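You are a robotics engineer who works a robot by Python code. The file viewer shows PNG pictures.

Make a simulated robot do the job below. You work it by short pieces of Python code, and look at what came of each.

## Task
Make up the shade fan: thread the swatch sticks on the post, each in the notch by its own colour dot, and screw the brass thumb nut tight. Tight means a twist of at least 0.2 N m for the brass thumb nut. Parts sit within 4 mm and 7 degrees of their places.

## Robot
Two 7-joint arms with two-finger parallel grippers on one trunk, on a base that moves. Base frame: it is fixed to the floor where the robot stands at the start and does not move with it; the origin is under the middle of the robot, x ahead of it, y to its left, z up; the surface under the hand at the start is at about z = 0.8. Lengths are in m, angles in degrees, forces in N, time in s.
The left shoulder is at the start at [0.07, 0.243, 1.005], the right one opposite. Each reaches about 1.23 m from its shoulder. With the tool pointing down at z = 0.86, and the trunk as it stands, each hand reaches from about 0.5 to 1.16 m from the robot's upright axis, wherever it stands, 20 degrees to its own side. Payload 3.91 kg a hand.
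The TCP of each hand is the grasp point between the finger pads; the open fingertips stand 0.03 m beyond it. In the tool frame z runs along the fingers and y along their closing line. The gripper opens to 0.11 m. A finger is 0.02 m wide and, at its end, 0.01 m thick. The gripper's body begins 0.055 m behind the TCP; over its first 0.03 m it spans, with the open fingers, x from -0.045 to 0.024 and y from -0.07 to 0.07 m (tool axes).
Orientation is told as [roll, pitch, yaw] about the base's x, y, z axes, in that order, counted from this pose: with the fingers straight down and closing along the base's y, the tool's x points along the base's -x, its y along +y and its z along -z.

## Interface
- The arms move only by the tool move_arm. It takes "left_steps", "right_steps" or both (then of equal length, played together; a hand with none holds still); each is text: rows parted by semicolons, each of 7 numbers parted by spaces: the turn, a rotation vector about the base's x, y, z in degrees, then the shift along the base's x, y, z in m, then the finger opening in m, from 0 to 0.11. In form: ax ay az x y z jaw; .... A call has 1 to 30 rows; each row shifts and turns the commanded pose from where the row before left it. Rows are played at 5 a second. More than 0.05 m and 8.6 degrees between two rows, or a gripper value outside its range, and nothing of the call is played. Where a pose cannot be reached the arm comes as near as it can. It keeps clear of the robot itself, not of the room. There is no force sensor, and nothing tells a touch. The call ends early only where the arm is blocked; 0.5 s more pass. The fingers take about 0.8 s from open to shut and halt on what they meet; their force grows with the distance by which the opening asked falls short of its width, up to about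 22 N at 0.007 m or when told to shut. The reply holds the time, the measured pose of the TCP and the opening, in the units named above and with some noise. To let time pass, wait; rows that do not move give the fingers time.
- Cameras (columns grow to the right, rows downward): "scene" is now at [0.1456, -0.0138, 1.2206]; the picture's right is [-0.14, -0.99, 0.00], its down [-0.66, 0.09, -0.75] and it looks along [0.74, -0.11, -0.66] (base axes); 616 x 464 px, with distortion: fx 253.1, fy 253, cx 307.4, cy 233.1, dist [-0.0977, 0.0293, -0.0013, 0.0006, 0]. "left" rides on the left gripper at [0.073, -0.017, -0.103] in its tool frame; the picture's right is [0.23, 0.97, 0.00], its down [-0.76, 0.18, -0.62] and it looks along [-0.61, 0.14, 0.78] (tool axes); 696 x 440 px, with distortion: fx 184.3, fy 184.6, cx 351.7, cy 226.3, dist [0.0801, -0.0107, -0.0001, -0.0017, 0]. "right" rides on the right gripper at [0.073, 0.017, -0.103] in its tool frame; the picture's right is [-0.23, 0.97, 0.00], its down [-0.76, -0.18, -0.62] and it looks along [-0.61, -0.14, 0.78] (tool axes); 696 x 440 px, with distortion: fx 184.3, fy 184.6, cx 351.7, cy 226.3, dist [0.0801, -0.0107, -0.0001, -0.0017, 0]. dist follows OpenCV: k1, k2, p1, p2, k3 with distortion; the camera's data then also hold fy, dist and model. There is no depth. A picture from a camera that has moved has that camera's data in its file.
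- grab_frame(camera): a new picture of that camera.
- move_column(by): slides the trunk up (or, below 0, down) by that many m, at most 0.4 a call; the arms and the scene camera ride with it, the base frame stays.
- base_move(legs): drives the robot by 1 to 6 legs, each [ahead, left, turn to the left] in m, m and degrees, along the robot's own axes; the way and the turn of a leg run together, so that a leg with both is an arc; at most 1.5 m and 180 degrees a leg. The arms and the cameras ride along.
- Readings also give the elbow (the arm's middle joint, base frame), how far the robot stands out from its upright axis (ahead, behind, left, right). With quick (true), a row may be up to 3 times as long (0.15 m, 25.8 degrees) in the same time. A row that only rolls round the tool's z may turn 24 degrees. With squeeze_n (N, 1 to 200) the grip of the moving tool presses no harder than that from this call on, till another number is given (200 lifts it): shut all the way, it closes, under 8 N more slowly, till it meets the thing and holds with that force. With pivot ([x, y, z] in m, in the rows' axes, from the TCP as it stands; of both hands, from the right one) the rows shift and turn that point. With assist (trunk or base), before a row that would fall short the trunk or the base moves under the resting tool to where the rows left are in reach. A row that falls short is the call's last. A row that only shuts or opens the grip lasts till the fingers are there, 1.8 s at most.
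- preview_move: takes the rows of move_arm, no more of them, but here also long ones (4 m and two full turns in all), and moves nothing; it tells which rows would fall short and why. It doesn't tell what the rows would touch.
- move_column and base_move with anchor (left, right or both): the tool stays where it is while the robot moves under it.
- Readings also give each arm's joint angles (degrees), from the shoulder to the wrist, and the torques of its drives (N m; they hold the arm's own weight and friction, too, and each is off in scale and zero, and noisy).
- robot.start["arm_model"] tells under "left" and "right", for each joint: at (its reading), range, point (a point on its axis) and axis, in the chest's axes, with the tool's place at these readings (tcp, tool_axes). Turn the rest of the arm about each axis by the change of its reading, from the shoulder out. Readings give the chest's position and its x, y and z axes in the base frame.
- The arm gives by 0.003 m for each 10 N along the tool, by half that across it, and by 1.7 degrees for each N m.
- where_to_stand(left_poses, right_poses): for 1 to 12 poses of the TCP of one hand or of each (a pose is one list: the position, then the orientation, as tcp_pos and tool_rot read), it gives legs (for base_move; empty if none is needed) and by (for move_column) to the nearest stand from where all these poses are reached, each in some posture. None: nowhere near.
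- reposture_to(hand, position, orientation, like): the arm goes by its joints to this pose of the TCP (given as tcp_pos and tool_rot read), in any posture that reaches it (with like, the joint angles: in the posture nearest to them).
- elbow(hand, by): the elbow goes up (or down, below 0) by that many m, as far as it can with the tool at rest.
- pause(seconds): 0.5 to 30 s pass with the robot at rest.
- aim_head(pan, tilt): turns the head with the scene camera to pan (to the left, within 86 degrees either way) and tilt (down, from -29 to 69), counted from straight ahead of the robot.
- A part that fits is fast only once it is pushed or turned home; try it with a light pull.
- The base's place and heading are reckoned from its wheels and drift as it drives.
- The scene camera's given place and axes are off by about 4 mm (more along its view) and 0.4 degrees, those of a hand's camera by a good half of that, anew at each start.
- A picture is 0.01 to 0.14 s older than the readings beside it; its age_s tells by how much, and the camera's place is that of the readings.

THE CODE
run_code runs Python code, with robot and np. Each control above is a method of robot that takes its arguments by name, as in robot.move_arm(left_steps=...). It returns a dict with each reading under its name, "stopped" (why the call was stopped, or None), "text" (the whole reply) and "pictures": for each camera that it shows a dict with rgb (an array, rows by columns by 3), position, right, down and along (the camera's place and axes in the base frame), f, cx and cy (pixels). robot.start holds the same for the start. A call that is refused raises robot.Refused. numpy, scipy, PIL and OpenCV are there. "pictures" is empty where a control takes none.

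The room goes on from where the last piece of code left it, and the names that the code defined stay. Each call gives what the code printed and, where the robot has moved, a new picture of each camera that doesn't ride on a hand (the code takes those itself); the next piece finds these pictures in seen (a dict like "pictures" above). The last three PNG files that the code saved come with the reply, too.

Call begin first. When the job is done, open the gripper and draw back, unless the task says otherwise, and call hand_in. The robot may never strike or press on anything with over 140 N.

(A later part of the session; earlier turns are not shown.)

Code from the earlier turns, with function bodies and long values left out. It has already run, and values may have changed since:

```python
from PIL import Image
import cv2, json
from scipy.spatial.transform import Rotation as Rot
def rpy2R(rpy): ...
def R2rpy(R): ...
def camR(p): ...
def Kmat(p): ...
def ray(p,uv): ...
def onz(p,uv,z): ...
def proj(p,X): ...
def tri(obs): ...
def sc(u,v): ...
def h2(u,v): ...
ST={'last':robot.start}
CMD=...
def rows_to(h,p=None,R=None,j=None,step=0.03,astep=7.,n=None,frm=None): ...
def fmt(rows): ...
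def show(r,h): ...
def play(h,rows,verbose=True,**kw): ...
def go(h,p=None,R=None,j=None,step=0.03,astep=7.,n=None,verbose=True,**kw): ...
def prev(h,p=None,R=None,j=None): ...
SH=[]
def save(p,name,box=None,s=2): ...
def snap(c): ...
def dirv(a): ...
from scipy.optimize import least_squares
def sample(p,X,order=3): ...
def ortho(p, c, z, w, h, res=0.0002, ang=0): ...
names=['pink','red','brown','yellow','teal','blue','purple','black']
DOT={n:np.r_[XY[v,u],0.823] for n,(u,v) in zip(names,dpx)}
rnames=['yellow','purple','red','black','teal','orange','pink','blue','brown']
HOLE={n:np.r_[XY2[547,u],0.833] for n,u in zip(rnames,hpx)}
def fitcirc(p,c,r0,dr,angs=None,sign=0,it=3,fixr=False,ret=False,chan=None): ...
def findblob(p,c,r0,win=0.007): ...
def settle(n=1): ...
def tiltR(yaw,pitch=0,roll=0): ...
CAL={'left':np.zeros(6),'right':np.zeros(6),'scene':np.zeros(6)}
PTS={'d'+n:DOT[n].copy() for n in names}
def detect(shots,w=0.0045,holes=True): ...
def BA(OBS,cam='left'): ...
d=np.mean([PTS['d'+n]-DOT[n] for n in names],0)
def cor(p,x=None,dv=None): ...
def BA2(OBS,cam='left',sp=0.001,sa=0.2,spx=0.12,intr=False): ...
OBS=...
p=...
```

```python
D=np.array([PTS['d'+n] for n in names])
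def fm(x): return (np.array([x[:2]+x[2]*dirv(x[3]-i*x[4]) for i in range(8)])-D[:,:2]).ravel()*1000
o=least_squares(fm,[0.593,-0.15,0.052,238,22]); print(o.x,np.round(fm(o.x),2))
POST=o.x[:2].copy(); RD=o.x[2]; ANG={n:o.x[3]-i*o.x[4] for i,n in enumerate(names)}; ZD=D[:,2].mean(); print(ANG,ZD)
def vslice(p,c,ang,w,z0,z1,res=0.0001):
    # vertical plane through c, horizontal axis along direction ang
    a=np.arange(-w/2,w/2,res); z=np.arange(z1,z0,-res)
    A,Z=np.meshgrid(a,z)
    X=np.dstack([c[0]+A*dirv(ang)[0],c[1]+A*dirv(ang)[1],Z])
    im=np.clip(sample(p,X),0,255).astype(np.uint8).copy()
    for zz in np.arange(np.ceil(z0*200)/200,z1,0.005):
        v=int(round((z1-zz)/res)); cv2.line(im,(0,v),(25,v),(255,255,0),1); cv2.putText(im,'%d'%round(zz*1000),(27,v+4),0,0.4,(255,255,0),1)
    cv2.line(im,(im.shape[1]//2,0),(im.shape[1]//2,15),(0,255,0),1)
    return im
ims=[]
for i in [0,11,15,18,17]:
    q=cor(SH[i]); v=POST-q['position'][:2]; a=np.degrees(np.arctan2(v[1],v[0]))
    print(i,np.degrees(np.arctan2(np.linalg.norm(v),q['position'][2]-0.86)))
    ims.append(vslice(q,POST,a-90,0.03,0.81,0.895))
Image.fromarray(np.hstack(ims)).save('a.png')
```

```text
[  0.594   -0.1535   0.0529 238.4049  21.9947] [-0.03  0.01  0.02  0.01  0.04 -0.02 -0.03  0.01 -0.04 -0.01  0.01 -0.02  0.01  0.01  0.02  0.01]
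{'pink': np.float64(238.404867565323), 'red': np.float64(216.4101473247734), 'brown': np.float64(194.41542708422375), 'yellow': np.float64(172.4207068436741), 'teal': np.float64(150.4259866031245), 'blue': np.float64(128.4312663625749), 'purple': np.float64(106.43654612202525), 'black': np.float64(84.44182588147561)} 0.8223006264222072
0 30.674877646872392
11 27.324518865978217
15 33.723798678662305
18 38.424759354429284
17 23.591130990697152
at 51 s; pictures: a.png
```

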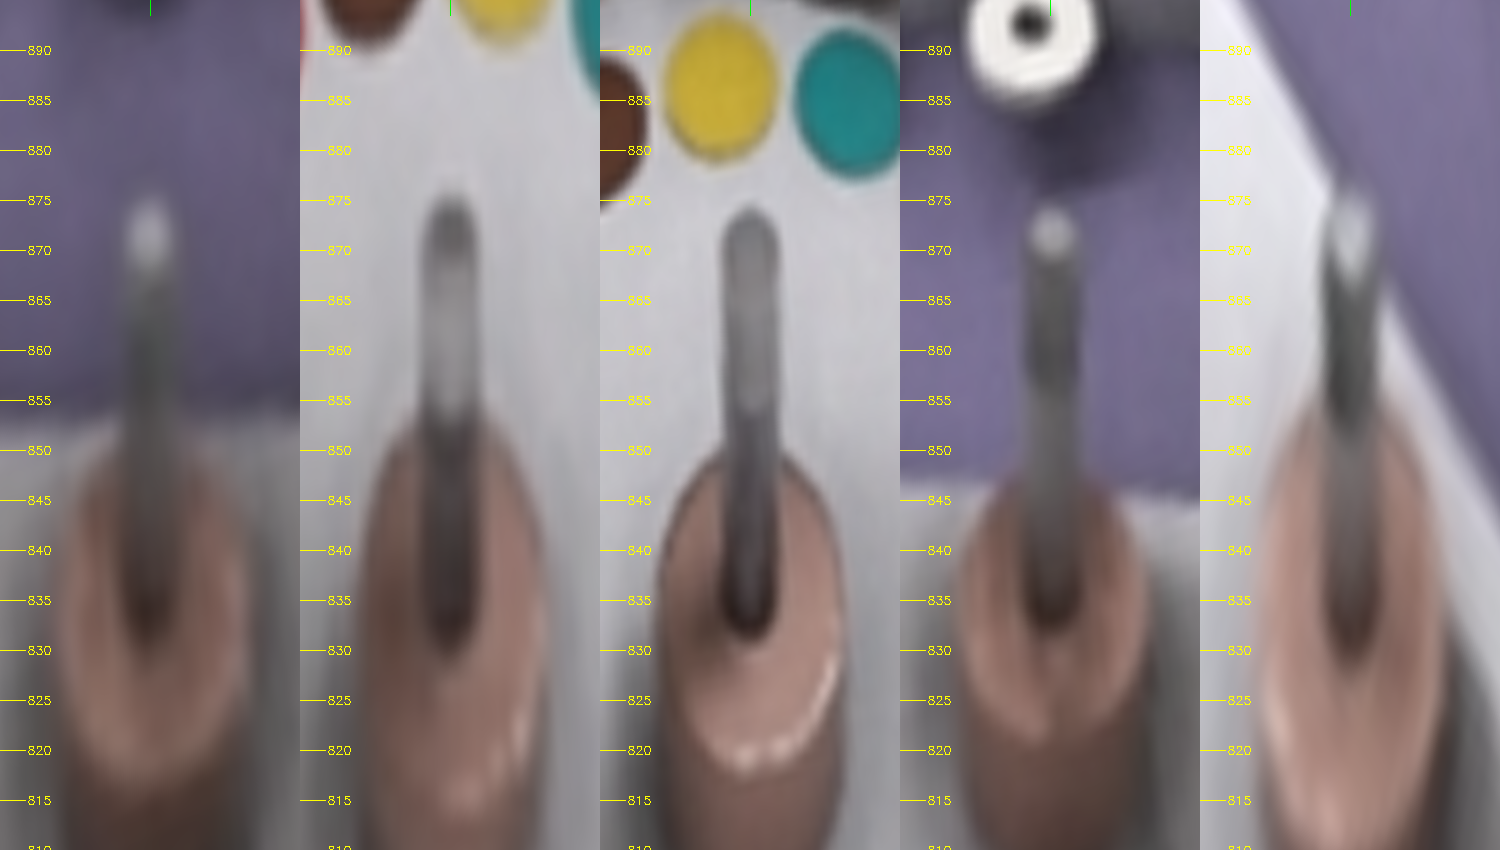

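```python
def over(p,polys,box,s,name=None):
    im=p['rgb'][box[1]:box[3],box[0]:box[2]]
    im=cv2.resize(im,None,fx=s,fy=s,interpolation=cv2.INTER_CUBIC)
    for P,col in polys:
        uv=(proj(p,P)-box[:2]+0.5)*s-0.5
        cv2.polylines(im,[np.round(uv*16).astype(np.int32)],False,col,1,cv2.LINE_AA,4)
    if name: Image.fromarray(im).save(name)
    return im
def circ(c,r,n=40): 
    a=np.linspace(0,2*np.pi,n); return np.array(c)+r*np.c_[np.cos(a),np.sin(a),0*a]
def rect(a,r0,r1,hw,z,c=None):
    c=POST if c is None else c
    u=dirv(a); v=dirv(a+90)
    return np.array([np.r_[c+r*u+w*v,z] for r,w in [(r0,-hw),(r1,-hw),(r1,hw),(r0,hw),(r0,-hw)]])
def bbox(p,X,m):
    uv=proj(p,X); return np.array([max(0,int(uv[:,0].min()-m)),max(0,int(uv[:,1].min()-m)),int(uv[:,0].max()+m),int(uv[:,1].max()+m)])
ZC=0.8355; TH=0.003
def model():
    return [(rect(ANG[n],0.066,0.074,0.007,ZC+i*TH),(0,255,0)) for i,n in enumerate(names)]+[(circ(np.r_[POST,ZC],0.0095),(0,255,0)),(circ(np.r_[POST,0.8715],0.0023),(255,0,0))]
for i,nm in [(1,'a.png'),(11,'b.png'),(18,'c.png')]:
    q=cor(SH[i]); m=model(); b=bbox(q,np.vstack([x[0] for x in m]),10); over(q,m,b,int(1400/(b[2]-b[0])),nm)
```

```text
at 51 s; pictures: a.png, b.png, c.png
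```

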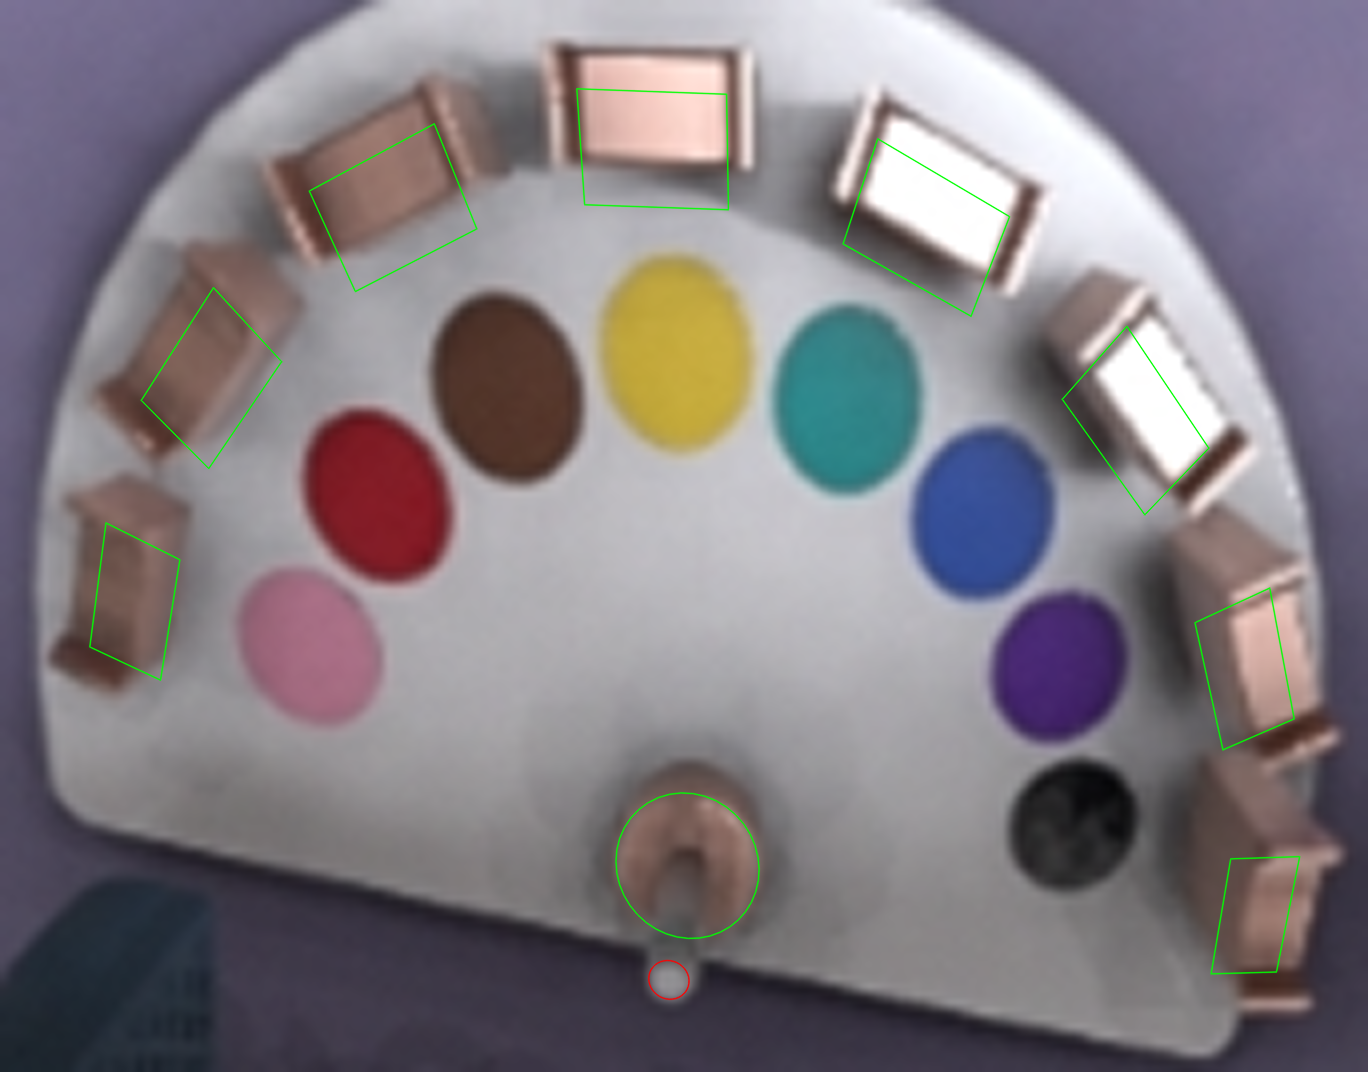

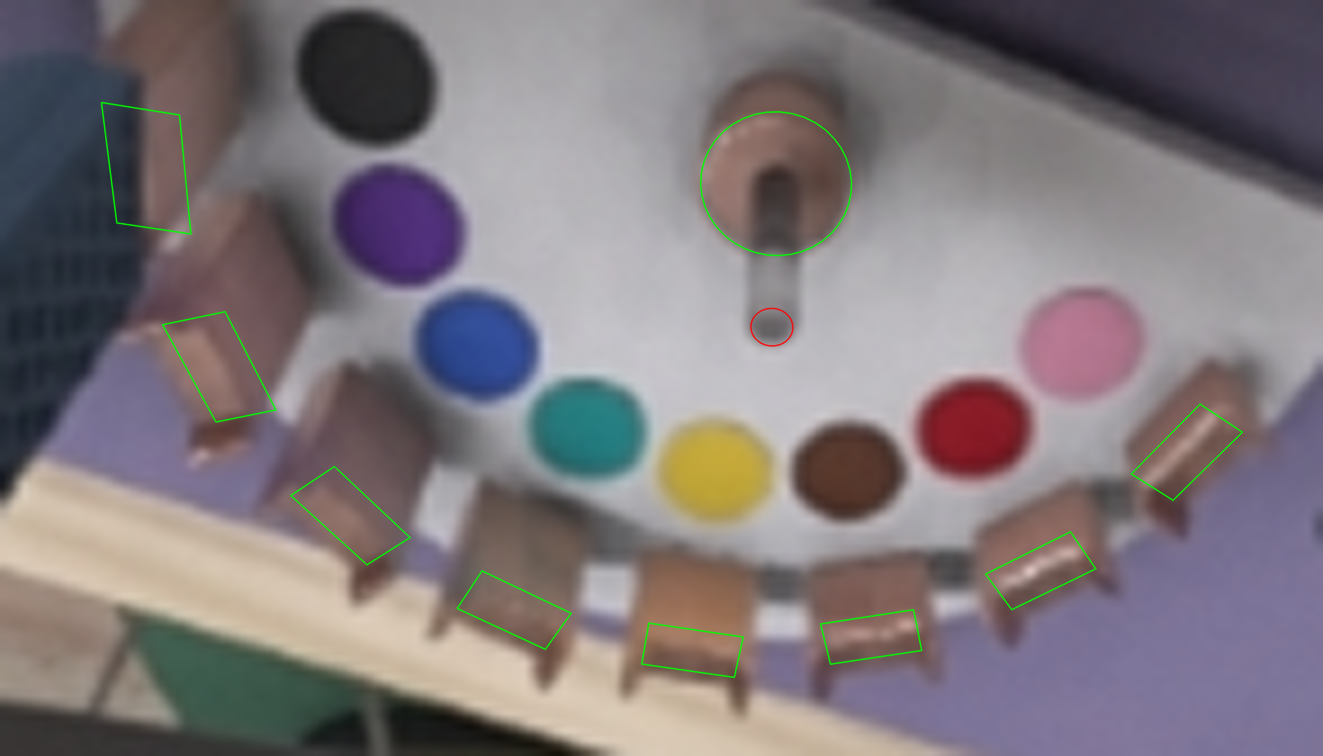

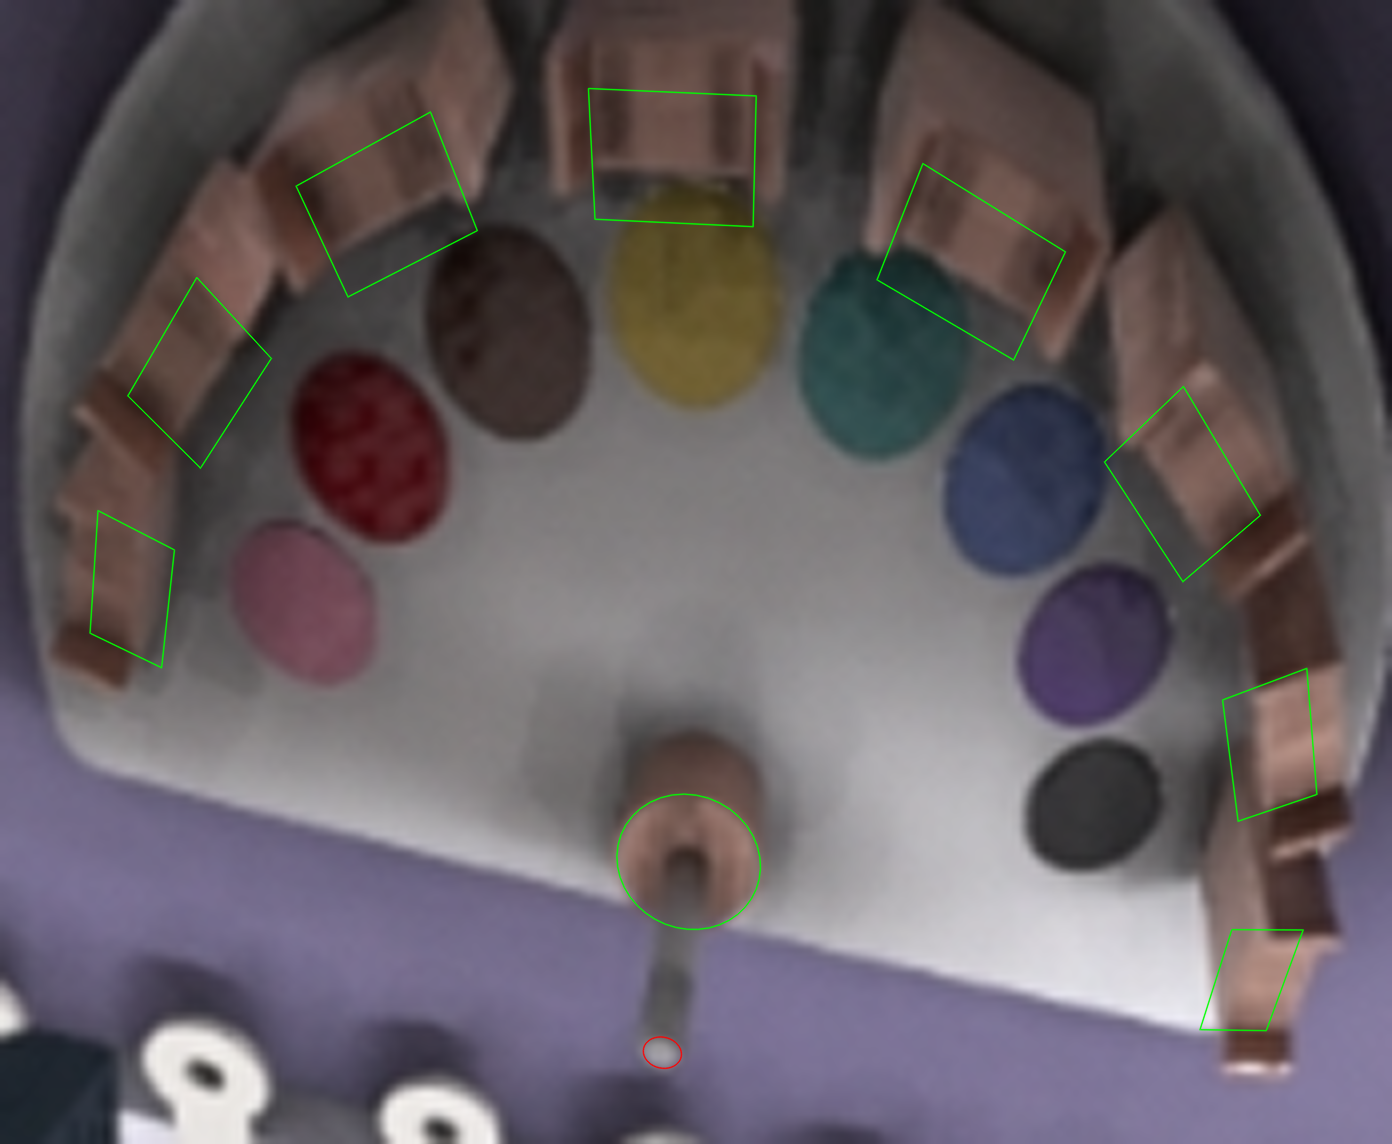

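```python
def model():
    out=[]
    for i,n in enumerate(names):
        z=ZC+i*TH
        out.append((rect(ANG[n],0.069,0.077,0.007,z),(0,255,0)))
        out.append((rect(ANG[n],0.069,0.077,0.0095,z+0.007),(0,255,255)))
    return out+[(circ(np.r_[POST,ZC],0.0095),(0,255,0)),(circ(np.r_[POST,0.8715],0.0023),(255,0,0))]
for i,nm in [(15,'a.png'),(18,'b.png')]:
    q=cor(SH[i]); m=model(); b=bbox(q,np.vstack([x[0] for x in m]),10); over(q,m,b,int(1400/(b[2]-b[0])),nm)
RA=np.degrees(np.arctan2(*(PTS['hblack']-PTS['hblue'])[[1,0]]))-90; print('rack dir',RA)
# stick thickness: silhouettes of the head from many views
rowsA=[];rowsb=[]
E=[]
for n in ['black','teal','orange','pink','blue']:
    c=PTS['h'+n]
    for p in SH:
        if 'dv' not in p or p['id']==6: continue
        q=cor(p); v=c-q['position']
        if np.hypot(v[0],v[1])>1.1*abs(v[2]): continue
        angs=RA+np.arange(60,301,6.)
        o=fitcirc(q,c,0.0098,0.002,angs=angs,sign=-1,ret=True)
        if o is None or o[3]<0.8: continue
        for a,pt in zip(angs,o[4]):
            s=(pt-q['position'][:2])@dirv(a)/(q['position'][2]-c[2])
            E.append((s,(pt-c[:2])@dirv(a)))
E=np.array(E)
f=lambda x:(x[0]+np.where(E[:,0]>0,x[1]*E[:,0],x[2]*E[:,0])-E[:,1])*1000
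o=least_squares(f,[0.0098,0.001,-0.001],loss='cauchy',f_scale=0.15,x_scale=1e-3); print('head r, top, bottom rel',o.x*1000,len(E),np.median(abs(f(o.x))), np.mean([PTS['h'+n][2] for n in ['black','teal','orange','pink','blue']]))
```

```text
rack dir -19.973021073527633
head r, top, bottom rel [ 9.5866  0.1226 -0.5166] 2255 0.12131690317087815 0.8287927785594146
at 51 s; pictures: a.png, b.png
```

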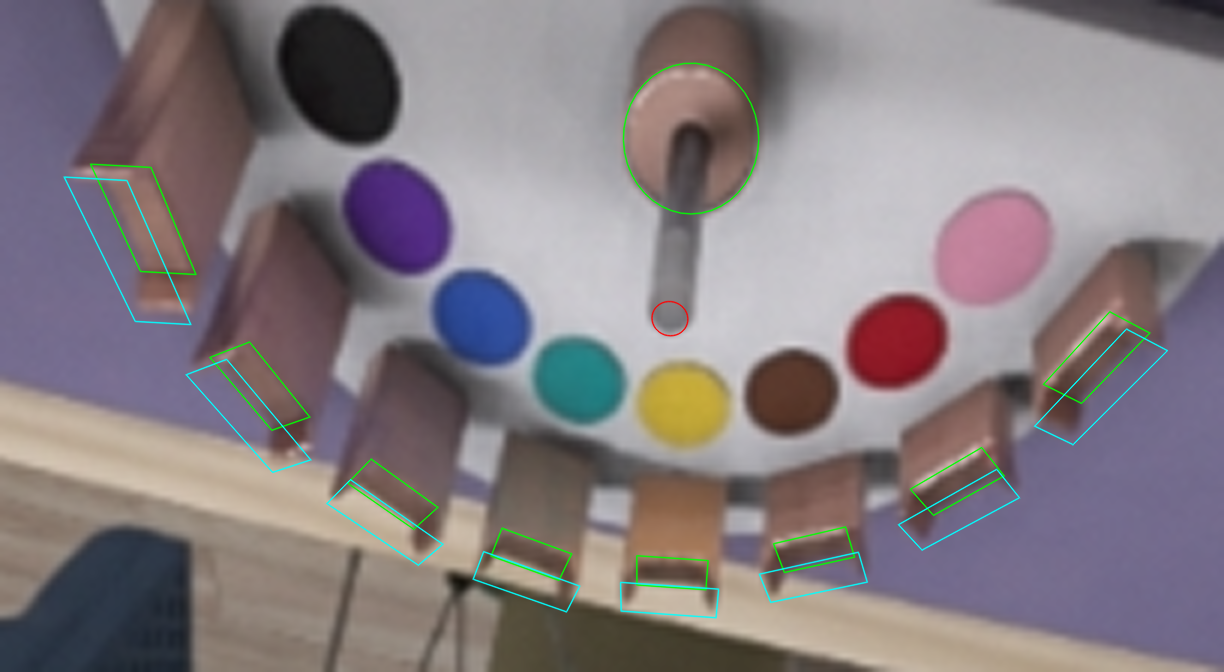

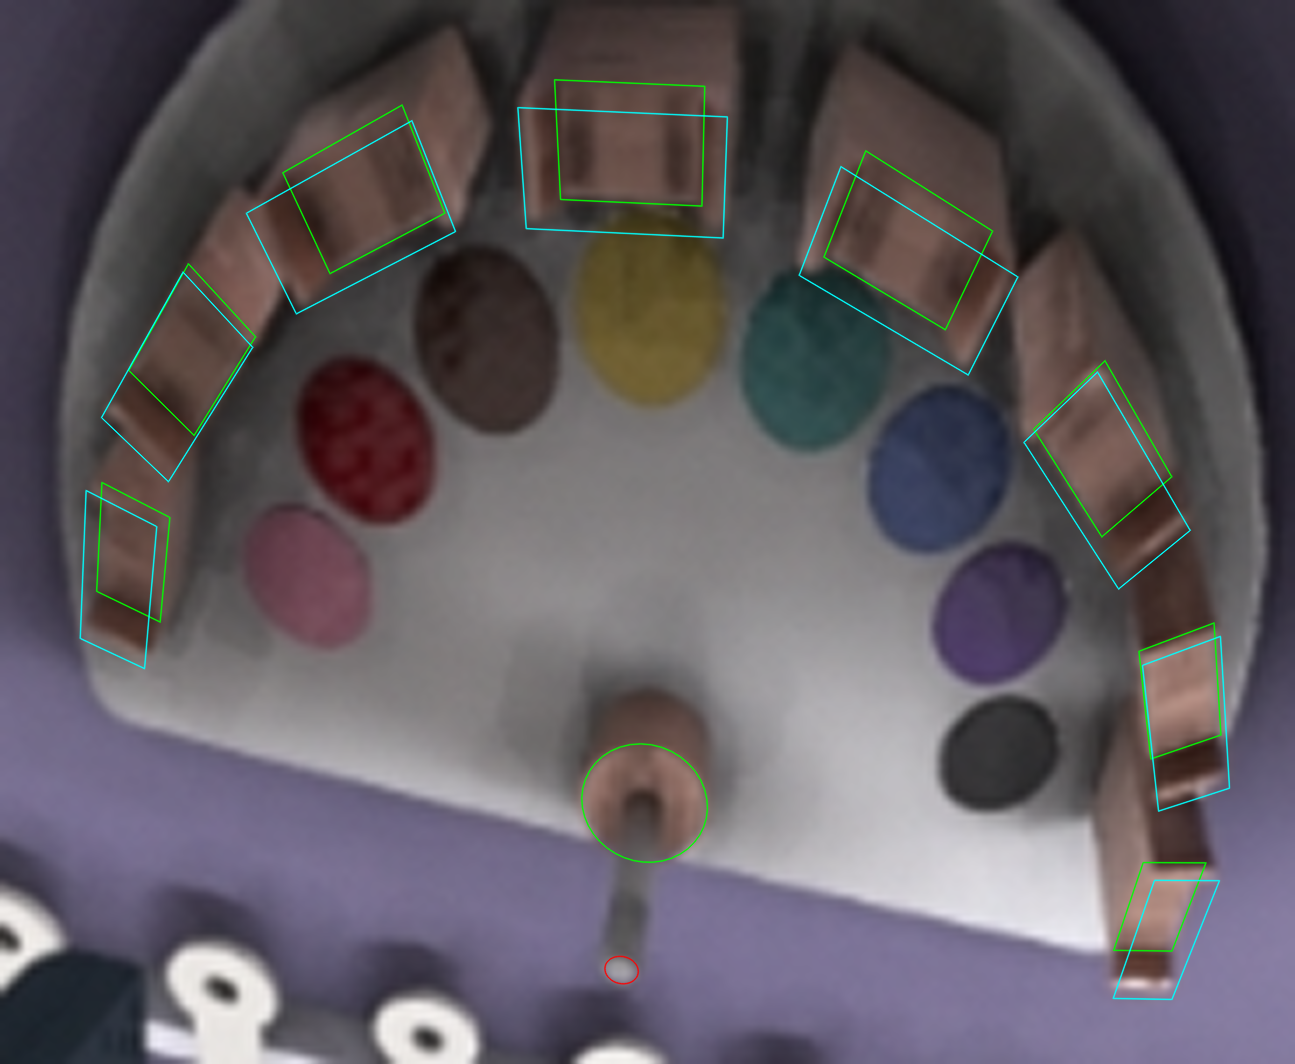

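```python
def meas(h):
    l=ST['last']; return np.array(l[h+'_tcp_pos']),rpy2R(l[h+'_tool_rot'])
def fine(h,p,R,tol=0.0004,atol=0.25,n=3,verbose=True,**kw):
    # bring the measured pose to p,R
    p=np.array(p,float)
    for i in range(n):
        mp,mR=meas(h); d=p-mp; dR=R@mR.T; a=np.degrees(Rot.from_matrix(dR).magnitude())
        if np.linalg.norm(d)<tol and a<atol: break
        go(h,CMD[h]['p']+d,(dR@CMD[h]['R']) if a>=atol else None,verbose=False,**kw); settle(1)
    if verbose:
        mp,mR=meas(h); print('fine err mm',np.round((mp-p)*1000,2),'rot',np.round(Rot.from_matrix(mR@R.T).as_rotvec(degrees=True),2),'open',ST['last'][h+'_opening'],'t',ST['last']['t'])
def tool_in_cam(p):
    # the tool pose that goes with the (corrected) camera pose
    q=cor(p); M=camR(q); Rt=M.T@TC[p['cam']][0]; return q['position']+M.T@TC[p['cam']][1],Rt
# tool in the corrected camera frame, averaged over the settled shots
TC={}
Rs=[];ts=[]
for p in SH[9:20]:
    q=cor(p,dv=np.zeros(6)); M=camR(q); Rs.append(M@p['left_R']); ts.append(M@(p['left_p']-q['position']))
print(np.std(ts,0)*1000)
TC['left']=(Rot.from_matrix(np.array(Rs)).mean().as_matrix(),np.mean(ts,0))
print('camera in tool',-TC['left'][0].T@TC['left'][1])
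RG=0.052; ZS=0.829
g=PTS['hpink'][:2]+RG*dirv(RA)
go('left',np.r_[g,0.93],rpy2R([0,0,RA]),0.026)
go('left',np.r_[g,0.875]); settle(); fine('left',np.r_[g,0.875],rpy2R([0,0,RA]))
p=snap('left')
def fingers(p,j=None):
    tp,Rt=tool_in_cam(p); j=p[p['cam']+'_j'] if j is None else j
    out=[]
    for s in [-1,1]:
        P=np.array([[0.01,s*j/2,0],[0.01,s*j/2,0.03],[-0.01,s*j/2,0.03],[-0.01,s*j/2,0]]); out.append((tp+P@Rt.T,(255,255,0)))
        P=np.array([[0.01,s*j/2,0.03],[0.01,s*(j/2+0.01),0.03],[0.01,s*(j/2+0.01),0]]); out.append((tp+P@Rt.T,(255,255,0)))
    return out
over(cor(p),fingers(p)+[(circ(PTS['hpink'],0.0033),(255,0,0))],np.array([270,60,430,260]),6,'a.png');
```

```text
[1.5991 1.381  1.0605]
camera in tool [ 0.0722 -0.0155 -0.1057]
t 52.3 left [ 0.6905 -0.2209  0.9317] [-0.1, 0.2, -19.9] open 0.0254 q [105.6, 7.4, -95.1, 92.5, -74.9, 86.2, -115.9] stopped None
t 53.2 left [ 0.6901 -0.2224  0.8771] [-0.1, 0.2, -19.9] open 0.0254 q [102.5, 7.2, -97.2, 93.5, -78.2, 83.6, -115.0] stopped None
fine err mm [ 0.26 -0.52 -0.1 ] rot [-0.06  0.13  0.07] open 0.0254 t 57.4
at 57 s; pictures: scene, a.png
```

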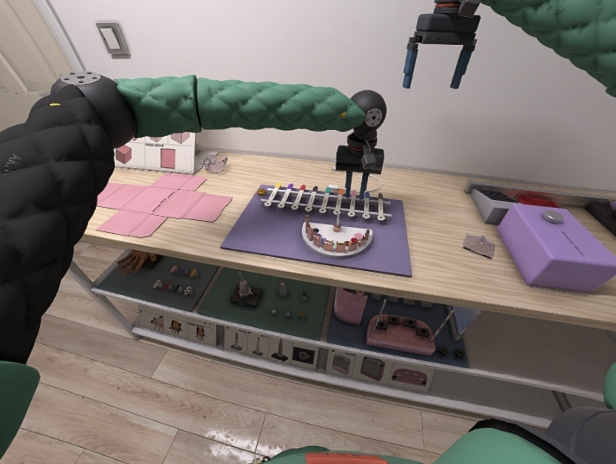

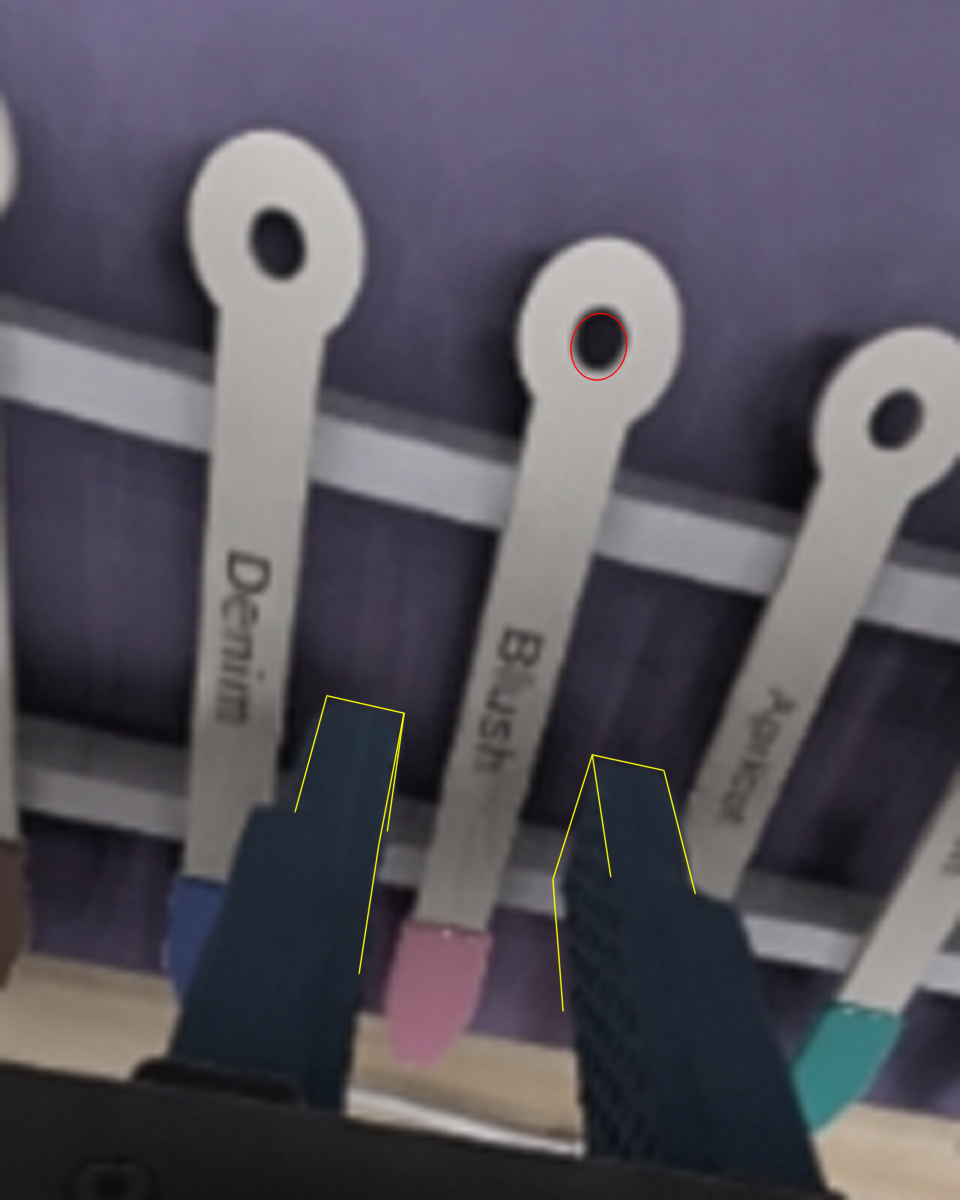

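```python
A=[];b=[]
for p in SH:
    d=p['position']-p['left_p']; Rt=p['left_R']
    print(p['id'],np.round(R2rpy(Rt)),np.round(Rt.T@d*1000,1),np.round((d-Rt@np.array([0.073,-0.017,-0.103]))*1000,1),np.round(Rot.from_matrix(camR(p)@Rt).as_euler('xyz',degrees=True),2))
    A.append(np.c_[Rt,np.eye(3)]); b.append(d)
x,res,_,_=np.linalg.lstsq(np.vstack(A),np.concatenate(b),rcond=None); print(x*1000,np.sqrt(res/len(b)/3)*1000)
```

```text
0 [ -0.   0. -20.] [  72.9  -18.5 -102.8] [-0.4 -1.5 -0.2] [ 10.47  37.48 -73.16]
1 [ -0.   0. -20.] [  72.1  -18.7 -103.6] [ 0.3 -1.9  0.6] [ 10.28  37.42 -73.29]
2 [  0.   0. -20.] [  73.2  -17.6 -103.7] [-0.4 -0.5  0.7] [ 10.23  37.39 -73.37]
3 [  0.   0. -20.] [  73.   -17.6 -103.6] [-0.2 -0.6  0.6] [ 10.27  37.28 -73.4 ]
4 [  0.  -0. -20.] [  71.1  -18.1 -103.3] [ 1.4 -1.7  0.3] [ 10.21  37.25 -73.48]
5 [  0.   0. -20.] [  72.2  -19.5 -105.3] [-0.1 -2.6  2.3] [ 10.27  37.24 -73.37]
6 [  0.  -0. -20.] [  72.6  -18.8 -102.6] [-0.2 -1.9 -0.4] [ 10.23  37.25 -73.16]
7 [ 0.  0. 30.] [  74.4  -18.  -102. ] [-0.7 -1.6 -1. ] [ 10.08  37.49 -73.46]
8 [ 0. -0. 90.] [  75.4  -17.9 -103.6] [ 0.9 -2.4  0.6] [ 10.43  37.33 -73.28]
9 [  0.  -0. 130.] [  73.5  -14.6 -103. ] [-1.5 -2.  -0. ] [ 10.24  37.3  -73.46]
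10 [ -0.  -0. 170.] [  75.9  -16.5 -102.1] [ 2.8 -1.  -0.9] [ 10.26  37.26 -73.38]
11 [ -0.  -0. 170.] [  72.5  -15.8 -103.1] [-0.6 -1.1  0.1] [ 10.19  37.29 -73.43]
12 [  -0.    0. -150.] [  71.2  -16.  -102.2] [-1.  -1.8 -0.8] [ 10.21  37.36 -73.4 ]
13 [  -0.    0. -125.] [  72.   -16.2 -103.4] [ 0.1 -1.2  0.4] [ 10.25  37.36 -73.31]
14 [ -0.  25. 160.] [  73.6  -16.2 -101.5] [ 0.8 -1.1 -1.1] [ 10.32  37.4  -73.39]
15 [  0. -25. 160.] [  72.8  -16.7 -104.7] [ 0.4 -0.4  1.6] [ 10.11  37.47 -73.58]
16 [ 25.  -0. 100.] [  74.4  -15.6 -102.2] [-1.3 -1.7 -0.1] [ 10.11  37.4  -73.36]
17 [-25.   0.  60.] [  73.9  -18.  -100.4] [ 1.3 -1.8 -1.9] [ 10.3   37.38 -73.35]
18 [ -1. -20. -20.] [  72.5  -20.4 -104.5] [-1.2 -3.2  1.6] [ 10.31  37.36 -73.39]
19 [ -0.  20. -20.] [  73.8  -19.4 -103.7] [-1.3 -2.   0.9] [ 10.28  37.39 -73.49]
20 [ -0.   0. -20.] [  73.4  -19.  -103.9] [-1.1 -1.8  0.9] [ 10.47  37.23 -73.3 ]
[  73.1226  -17.2472 -101.499    -0.0798   -1.5276    1.6566] [0.8933]
at 57 s; pictures: none, as the robot has not moved
```

```python
Rc=Rot.from_matrix(np.array([camR(p)@p['left_R'] for p in SH])).mean().as_matrix()   # tool -> given camera axes
x=CAL['left']; camt=np.array([0.073,-0.017,-0.103])+Rc.T@x[3:6]; Rc2=Rot.from_rotvec(x[:3]).as_matrix()@Rc
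TC['left']=(Rc2,-Rc2@camt); print(camt)
for n,b in [('yellow',3),('purple',2),('red',1),('brown',-5)]: PTS['h'+n][2]=0.8288
ONRACK=set(rnames)
def localize(p,w=0.0025,skip=(),verbose=True,sp=0.0008,sa=0.1):
    p['dv']=np.zeros(6)
    for it in range(2):
        q=cor(p); ob=[]
        for k,X in PTS.items():
            if k in skip: continue
            v=X-q['position']
            if k[0]=='d':
                o=fitcirc(q,X,0.0087,w if it==0 else 0.0012,it=3)
                if o is not None and o[3]>0.85 and abs(o[1]-0.0087)<0.0005 and np.linalg.norm(o[0]-X)<0.004: ob.append((k,proj(q,o[0])[0]))
            elif k[0]=='h' and k[1:] in ONRACK:
                if np.hypot(v[0],v[1])>0.75*abs(v[2]): continue
                o=fitcirc(q,X,0.0031,0.002,it=3,sign=1)
                if o is not None and o[3]>0.85 and abs(o[1]-0.0031)<0.0006 and np.linalg.norm(o[0]-X)<0.004: ob.append((k,proj(q,o[0])[0]))
        if not ob: print('no features'); break
        X=np.array([PTS[k] for k,uv in ob]); U=np.array([uv for k,uv in ob])
        f=lambda v:np.r_[(proj(cor(p,dv=v),X)-U).ravel()/0.1,v[:3]/np.radians(sa),v[3:]/sp]
        o=least_squares(f,p['dv'],loss='soft_l1',f_scale=2,x_scale=1e-3); p['dv']=o.x
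    tp,Rt=tool_in_cam(p)
    if verbose and ob: print('loc',[k for k,uv in ob],'rms %.2f'%(0.1*np.sqrt(np.mean(f(o.x)[:-6]**2))),'dv',np.round(p['dv'][3:]*1000,1),'tool',tp,np.round(R2rpy(Rt),2))
    return tp,Rt
tp,Rt=localize(p); print('cmd',CMD['left']['p'],R2rpy(CMD['left']['R']))
ZG=ZS-0.003-0.002+0.03
def shift(h,d,dR=None,step=0.01,n=None,**kw):
    r=go(h,CMD[h]['p']+np.array(d),None if dR is None else dR@CMD[h]['R'],step=step,n=n,verbose=False,**kw); settle(); return r
shift('left',np.r_[g,ZG]-tp,rpy2R([0,0,RA])@Rt.T)
p=snap('left'); tp,Rt=localize(p); print('want',g,ZG,'read',meas('left')[0],'cmd',CMD['left']['p'])
over(cor(p),fingers(p)+[(circ(PTS['hpink'],0.0033),(255,0,0))],np.array([270,60,430,260]),6,'a.png');
```

```text
[ 0.0719 -0.0157 -0.1059]
loc ['hteal', 'horange', 'hpink', 'hblue', 'hbrown'] rms 0.04 dv [ 0.6 -0.1  0.3] tool [ 0.6922 -0.223   0.8761] [  0.02   0.18 -19.88]
cmd [ 0.6946 -0.2212  0.8724] [  0.      0.    -19.973]
loc ['hteal', 'horange', 'hpink', 'hblue', 'hbrown'] rms 0.05 dv [-1.1 -0.4  1.2] tool [ 0.6921 -0.2206  0.8539] [ -0.36  -0.28 -19.86]
want [ 0.6924 -0.2209] 0.854 read [ 0.6926 -0.2193  0.8535] cmd [ 0.6949 -0.2191  0.8503]
at 59 s; pictures: scene, a.png
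```

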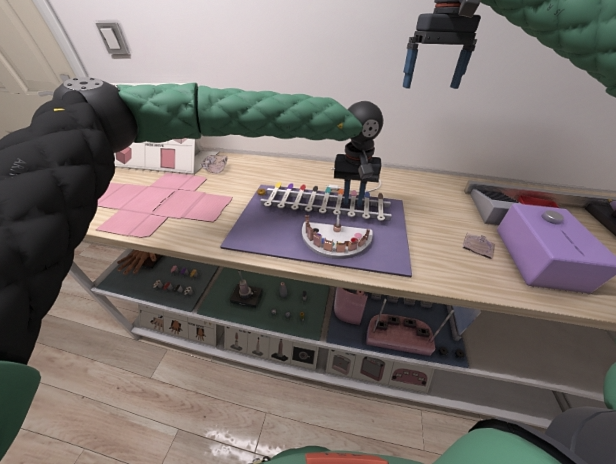

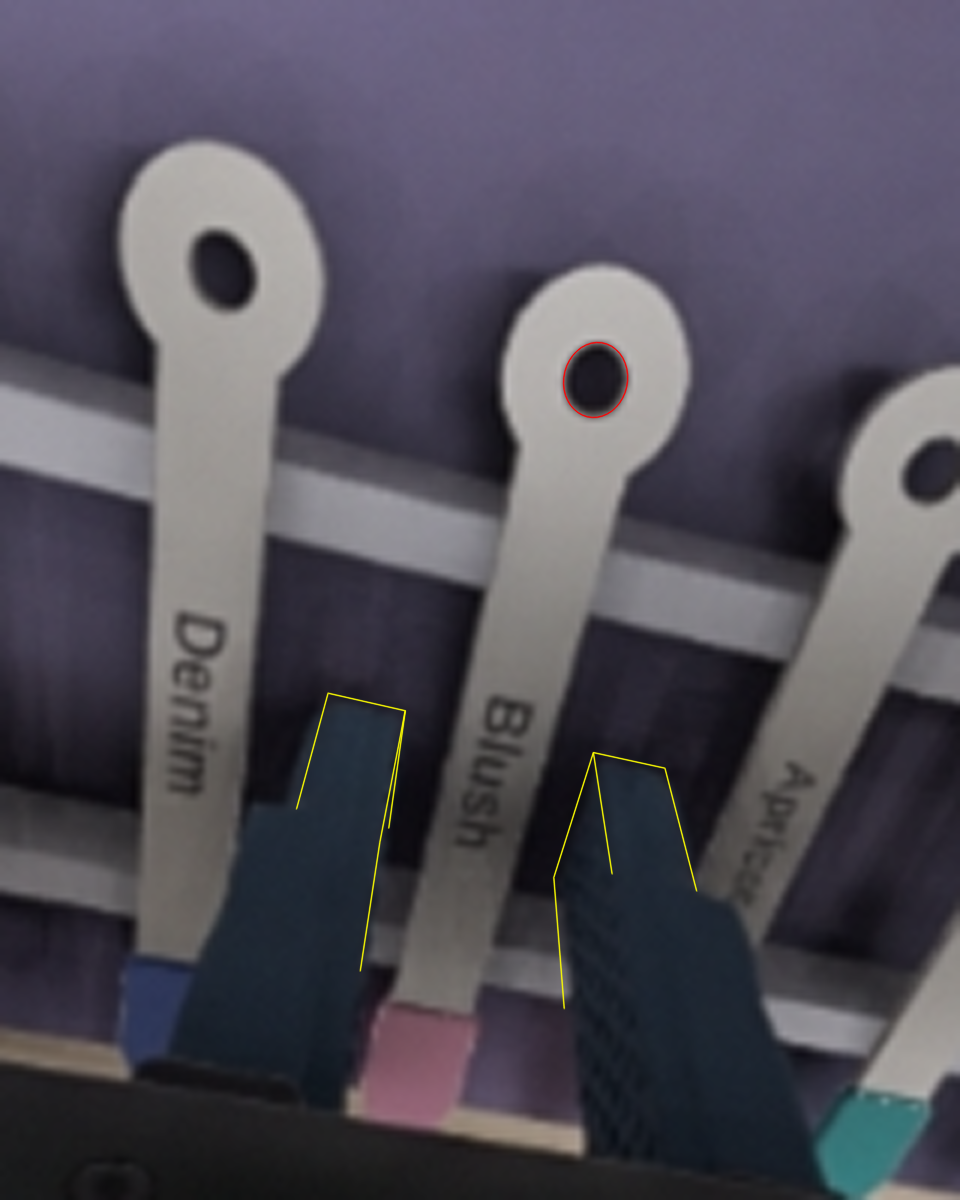

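```python
def held(p,z=0.0250,verbose=True):
    # measure the held stick in the tool frame, assuming its top is at tool z
    q=dict(p); Rc2,t=TC[p['cam']]
    F=np.diag([-1.,1,-1])  # pseudo-world: x along the stick, z up
    M=Rc2@F; q['right'],q['down'],q['along']=M; q['position']=F@(-Rc2.T@t)
    c0=np.array([-RG,0,-z])
    o=fitcirc(q,c0,0.0096,0.003,angs=np.arange(55,306,5.),sign=-1,it=4)
    h=fitcirc(q,o[0],0.0031,0.0012,sign=1,it=3)
    if verbose: print('held head',np.round(o[0]*1000,2),'r %.2f q %.2f'%(o[1]*1000,o[3]),'| hole',np.round(h[0]*1000,2),'r %.2f q %.2f'%(h[1]*1000,h[3]))
    return q,o,h
q,o,h=held(p)
r=go('left',j=0.0,squeeze_n=12); settle()
p=snap('left'); tp,Rt=localize(p,skip=['hpink']); zt=tp[2]-ZS; print('stick top in tool z',zt)
q,o,h=held(p,zt)
over(cor(p),fingers(p),np.array([270,60,430,260]),5,'a.png');
shift('left',[0,0,0.025],step=0.005)
p=snap('left'); q,o,h=held(p,zt); print(ST['last']['left_opening'])
over(q,[(circ(o[0],o[1]),(255,0,0)),(circ(h[0],h[1]),(0,255,0))],np.array([270,60,430,260]),5,'b.png');
```

```text
held head [-51.63   0.01 -25.  ] r 9.58 q 1.00 | hole [-51.74   0.04 -25.  ] r 3.16 q 1.00
t 60.5 left [ 0.6925 -0.219   0.8537] [-0.2, -0.1, -19.8] open 0.0115 q [101.7, 7.5, -98.7, 94.1, -79.6, 81.7, -114.8] stopped None
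loc ['hteal', 'horange', 'hblue', 'hbrown'] rms 0.06 dv [-0.3 -0.   0.4] tool [ 0.6923 -0.2205  0.8535] [ -0.    -0.05 -19.84]
stick top in tool z 0.0245053867670737
held head [-51.62   0.13 -24.51] r 9.62 q 1.00 | hole [-51.74   0.19 -24.51] r 3.18 q 1.00
held head [-51.64   0.16 -24.51] r 9.62 q 1.00 | hole [-51.73   0.22 -24.51] r 3.24 q 1.00
0.0115
at 63 s; pictures: scene, a.png, b.png
```

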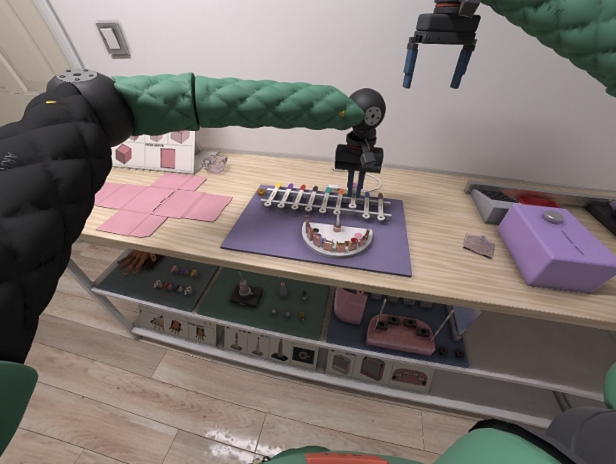

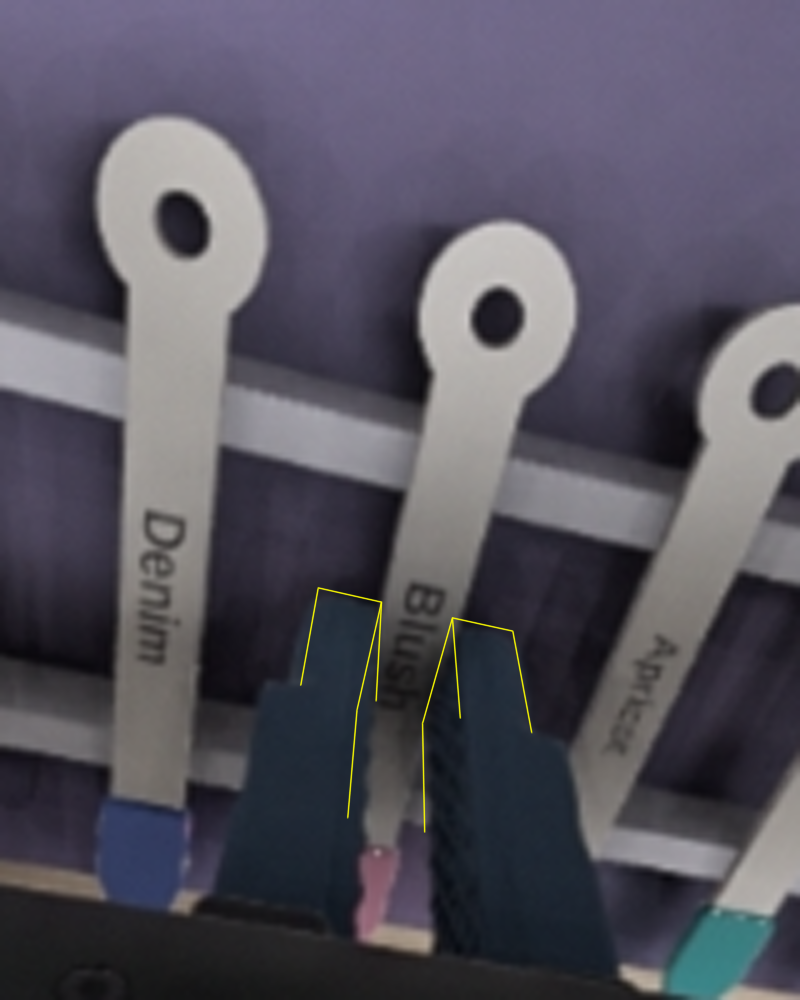

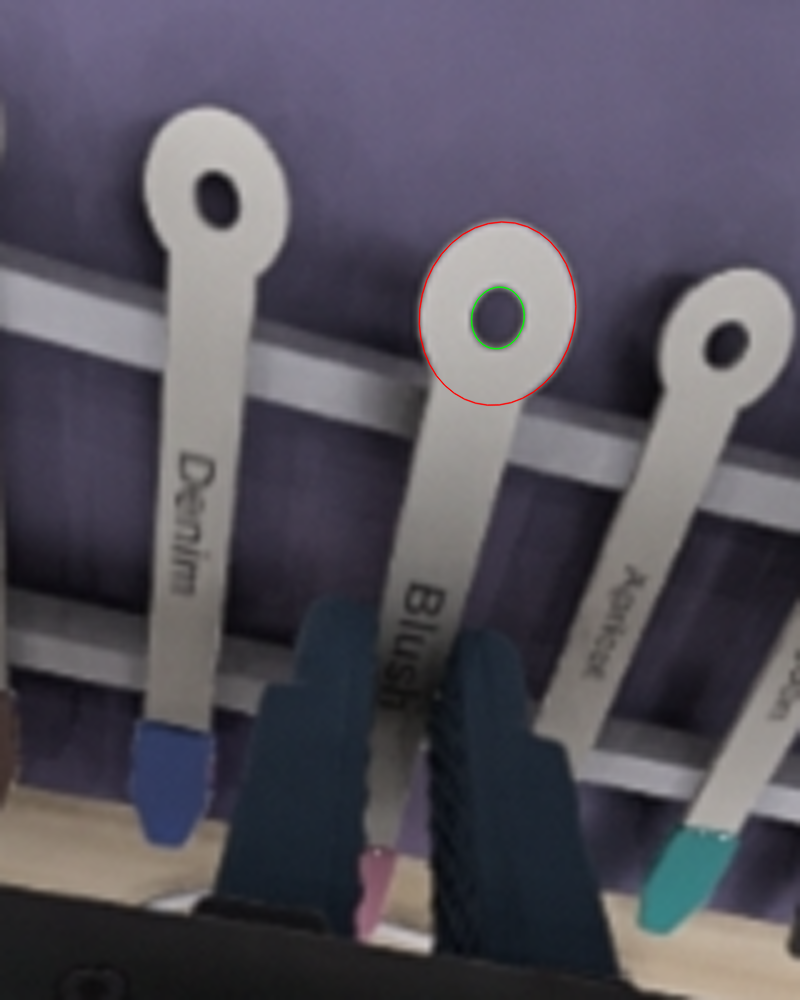

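```python
ONRACK.discard('pink')
HS=dict(p=np.array([0.05164,0.00016,zt]))   # hole top centre in tool frame
go('right',[0.68,-0.50,1.14])
YAW={'left':RA}
def travel(h,p,yaw,j=None,step=0.02,astep=8.):
    c=CMD[h]; p=np.array(p,float); dy=yaw-YAW[h]; d=p-c['p']; j=c['j'] if j is None else j
    n=int(max(1,np.ceil(abs(dy)/astep),np.ceil(np.linalg.norm(d)/step)))
    rows=[[0,0,dy/n]+list(d/n)+[j] for _ in range(n)]
    r=play(h,rows,verbose=False)
    CMD[h]={'p':p,'R':Rot.from_euler('z',dy,degrees=True).as_matrix()@c['R'],'j':j}; YAW[h]=yaw
    settle(); return r
OFF=np.array([0.0015,0.0,-0.0025])   # commanded minus true
def place_target(n,zbot):
    R=rpy2R([0,0,ANG[n]]); return np.r_[POST,zbot+0.003]-R@HS['p'],R
def holeworld(tp,Rt): return tp+Rt@HS['p']
shift('left',[0,0,0.04],step=0.015)
T,R=place_target('pink',0.8715+0.012)
travel('left',np.r_[T[:2]+OFF[:2],CMD['left']['p'][2]],ANG['pink']); show(ST['last'],'left')
p=snap('left'); tp,Rt=localize(p); q,o,h=held(p,zt); print('hole err mm',(holeworld(tp,Rt)-np.r_[POST,0.8715+0.003])*1000)
over(cor(p),[(circ(np.r_[POST,0.8715],0.0023),(255,0,0))],np.array([250,30,460,260]),5,'a.png');
```

```text
t 65.4 right [ 0.6791 -0.499   1.1424] [0.0, 0.1, -0.1] open 0.11 q [118.2, 67.6, -89.0, 99.8, -74.2, 114.3, -144.3] stopped None
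t 75.4 left [ 0.5671 -0.1969  0.9187] [-0.3, -0.2, -121.4] open 0.0114 q [137.8, -0.3, -124.0, 109.4, -44.1, 52.5, 136.6] stopped None
loc ['dred', 'dbrown', 'dyellow', 'dteal', 'dblue', 'dpurple', 'hteal', 'horange', 'hblue'] rms 0.06 dv [ 0.7  1.4 -0.8] tool [ 0.5672 -0.1975  0.9189] [  -0.28   -0.26 -121.53]
held head [-51.94   0.19 -24.51] r 9.56 q 0.92 | hole [-51.76   0.21 -24.51] r 3.21 q 1.00
hole err mm [ 0.1539 -0.0923 19.7019]
at 75 s; pictures: scene, a.png
```

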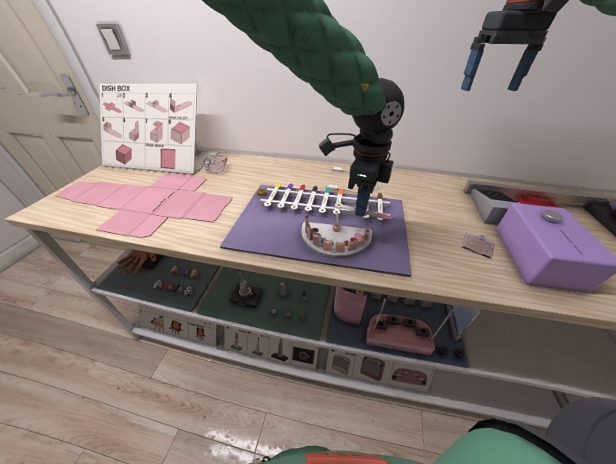

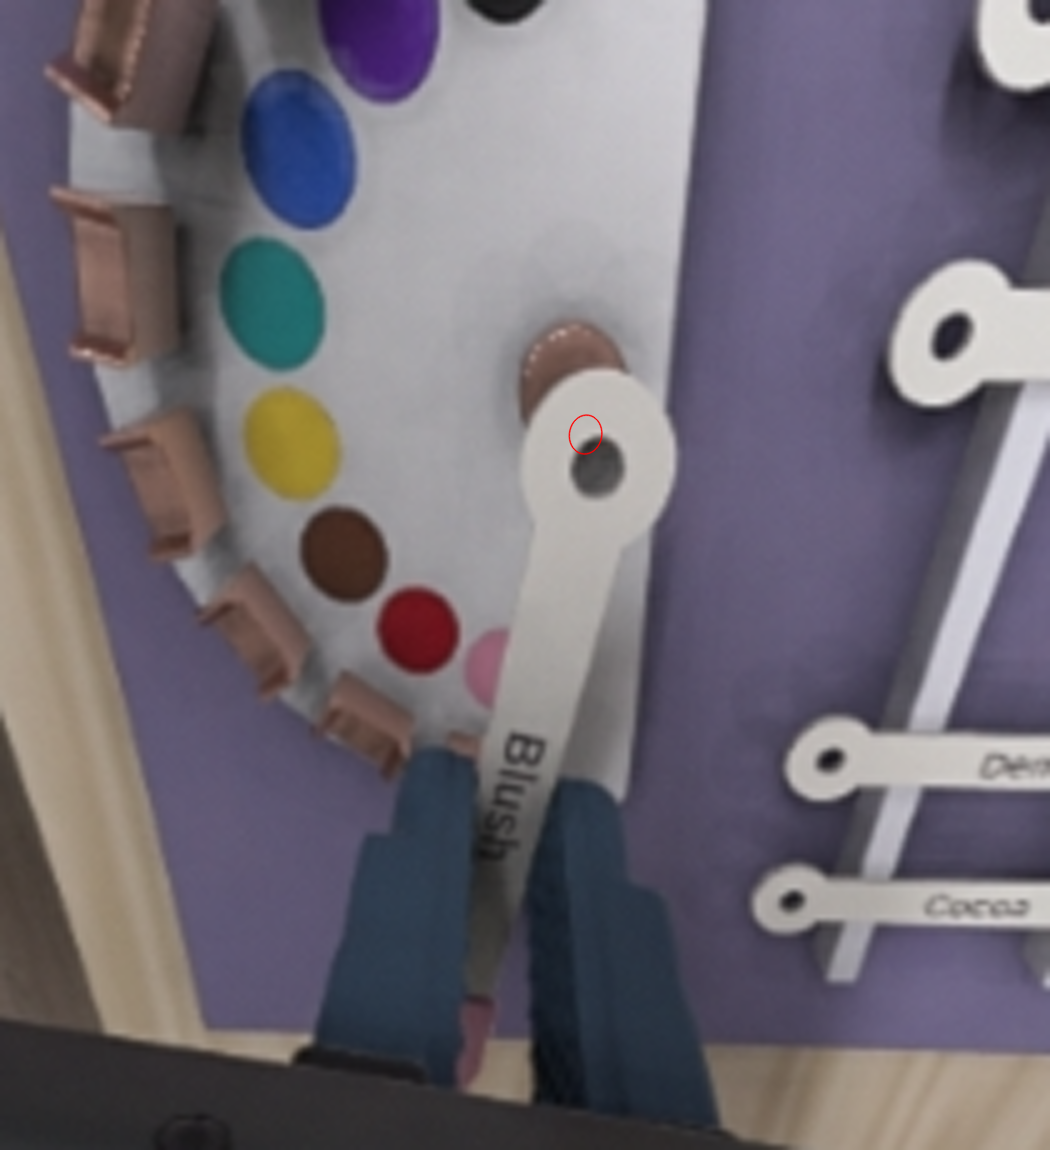

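```python
ZP=0.8715
def check(zt,verbose=True):
    p=snap('left'); tp,Rt=localize(p,verbose=verbose)
    e=holeworld(tp,Rt)-np.r_[POST,ZP+0.003]
    print('hole err mm',np.round(e*1000,2),'yaw',round(R2rpy(Rt)[2]%360,2),'read',meas('left')[0]-tp)
    return p,tp,Rt,e
e=holeworld(tp,Rt)-np.r_[POST,ZP+0.003]
shift('left',np.r_[0,0,0.0025]-e,step=0.005)
p,tp,Rt,e=check(zt)
over(cor(p),[(circ(np.r_[POST,0.8715],0.0023),(255,0,0))],np.array([335,90,405,160]),12,'a.png');
```

```text
loc ['dred', 'dbrown', 'dyellow', 'dteal', 'dblue', 'dpurple', 'hteal', 'horange', 'hblue'] rms 0.05 dv [-0.2 -0.8  0.6] tool [ 0.5671 -0.1967  0.9021] [  -0.3    -0.34 -121.53]
hole err mm [0.03 0.63 2.77] yaw 238.47 read [-0.0002  0.0017 -0.0009]
at 77 s; pictures: scene, a.png
```

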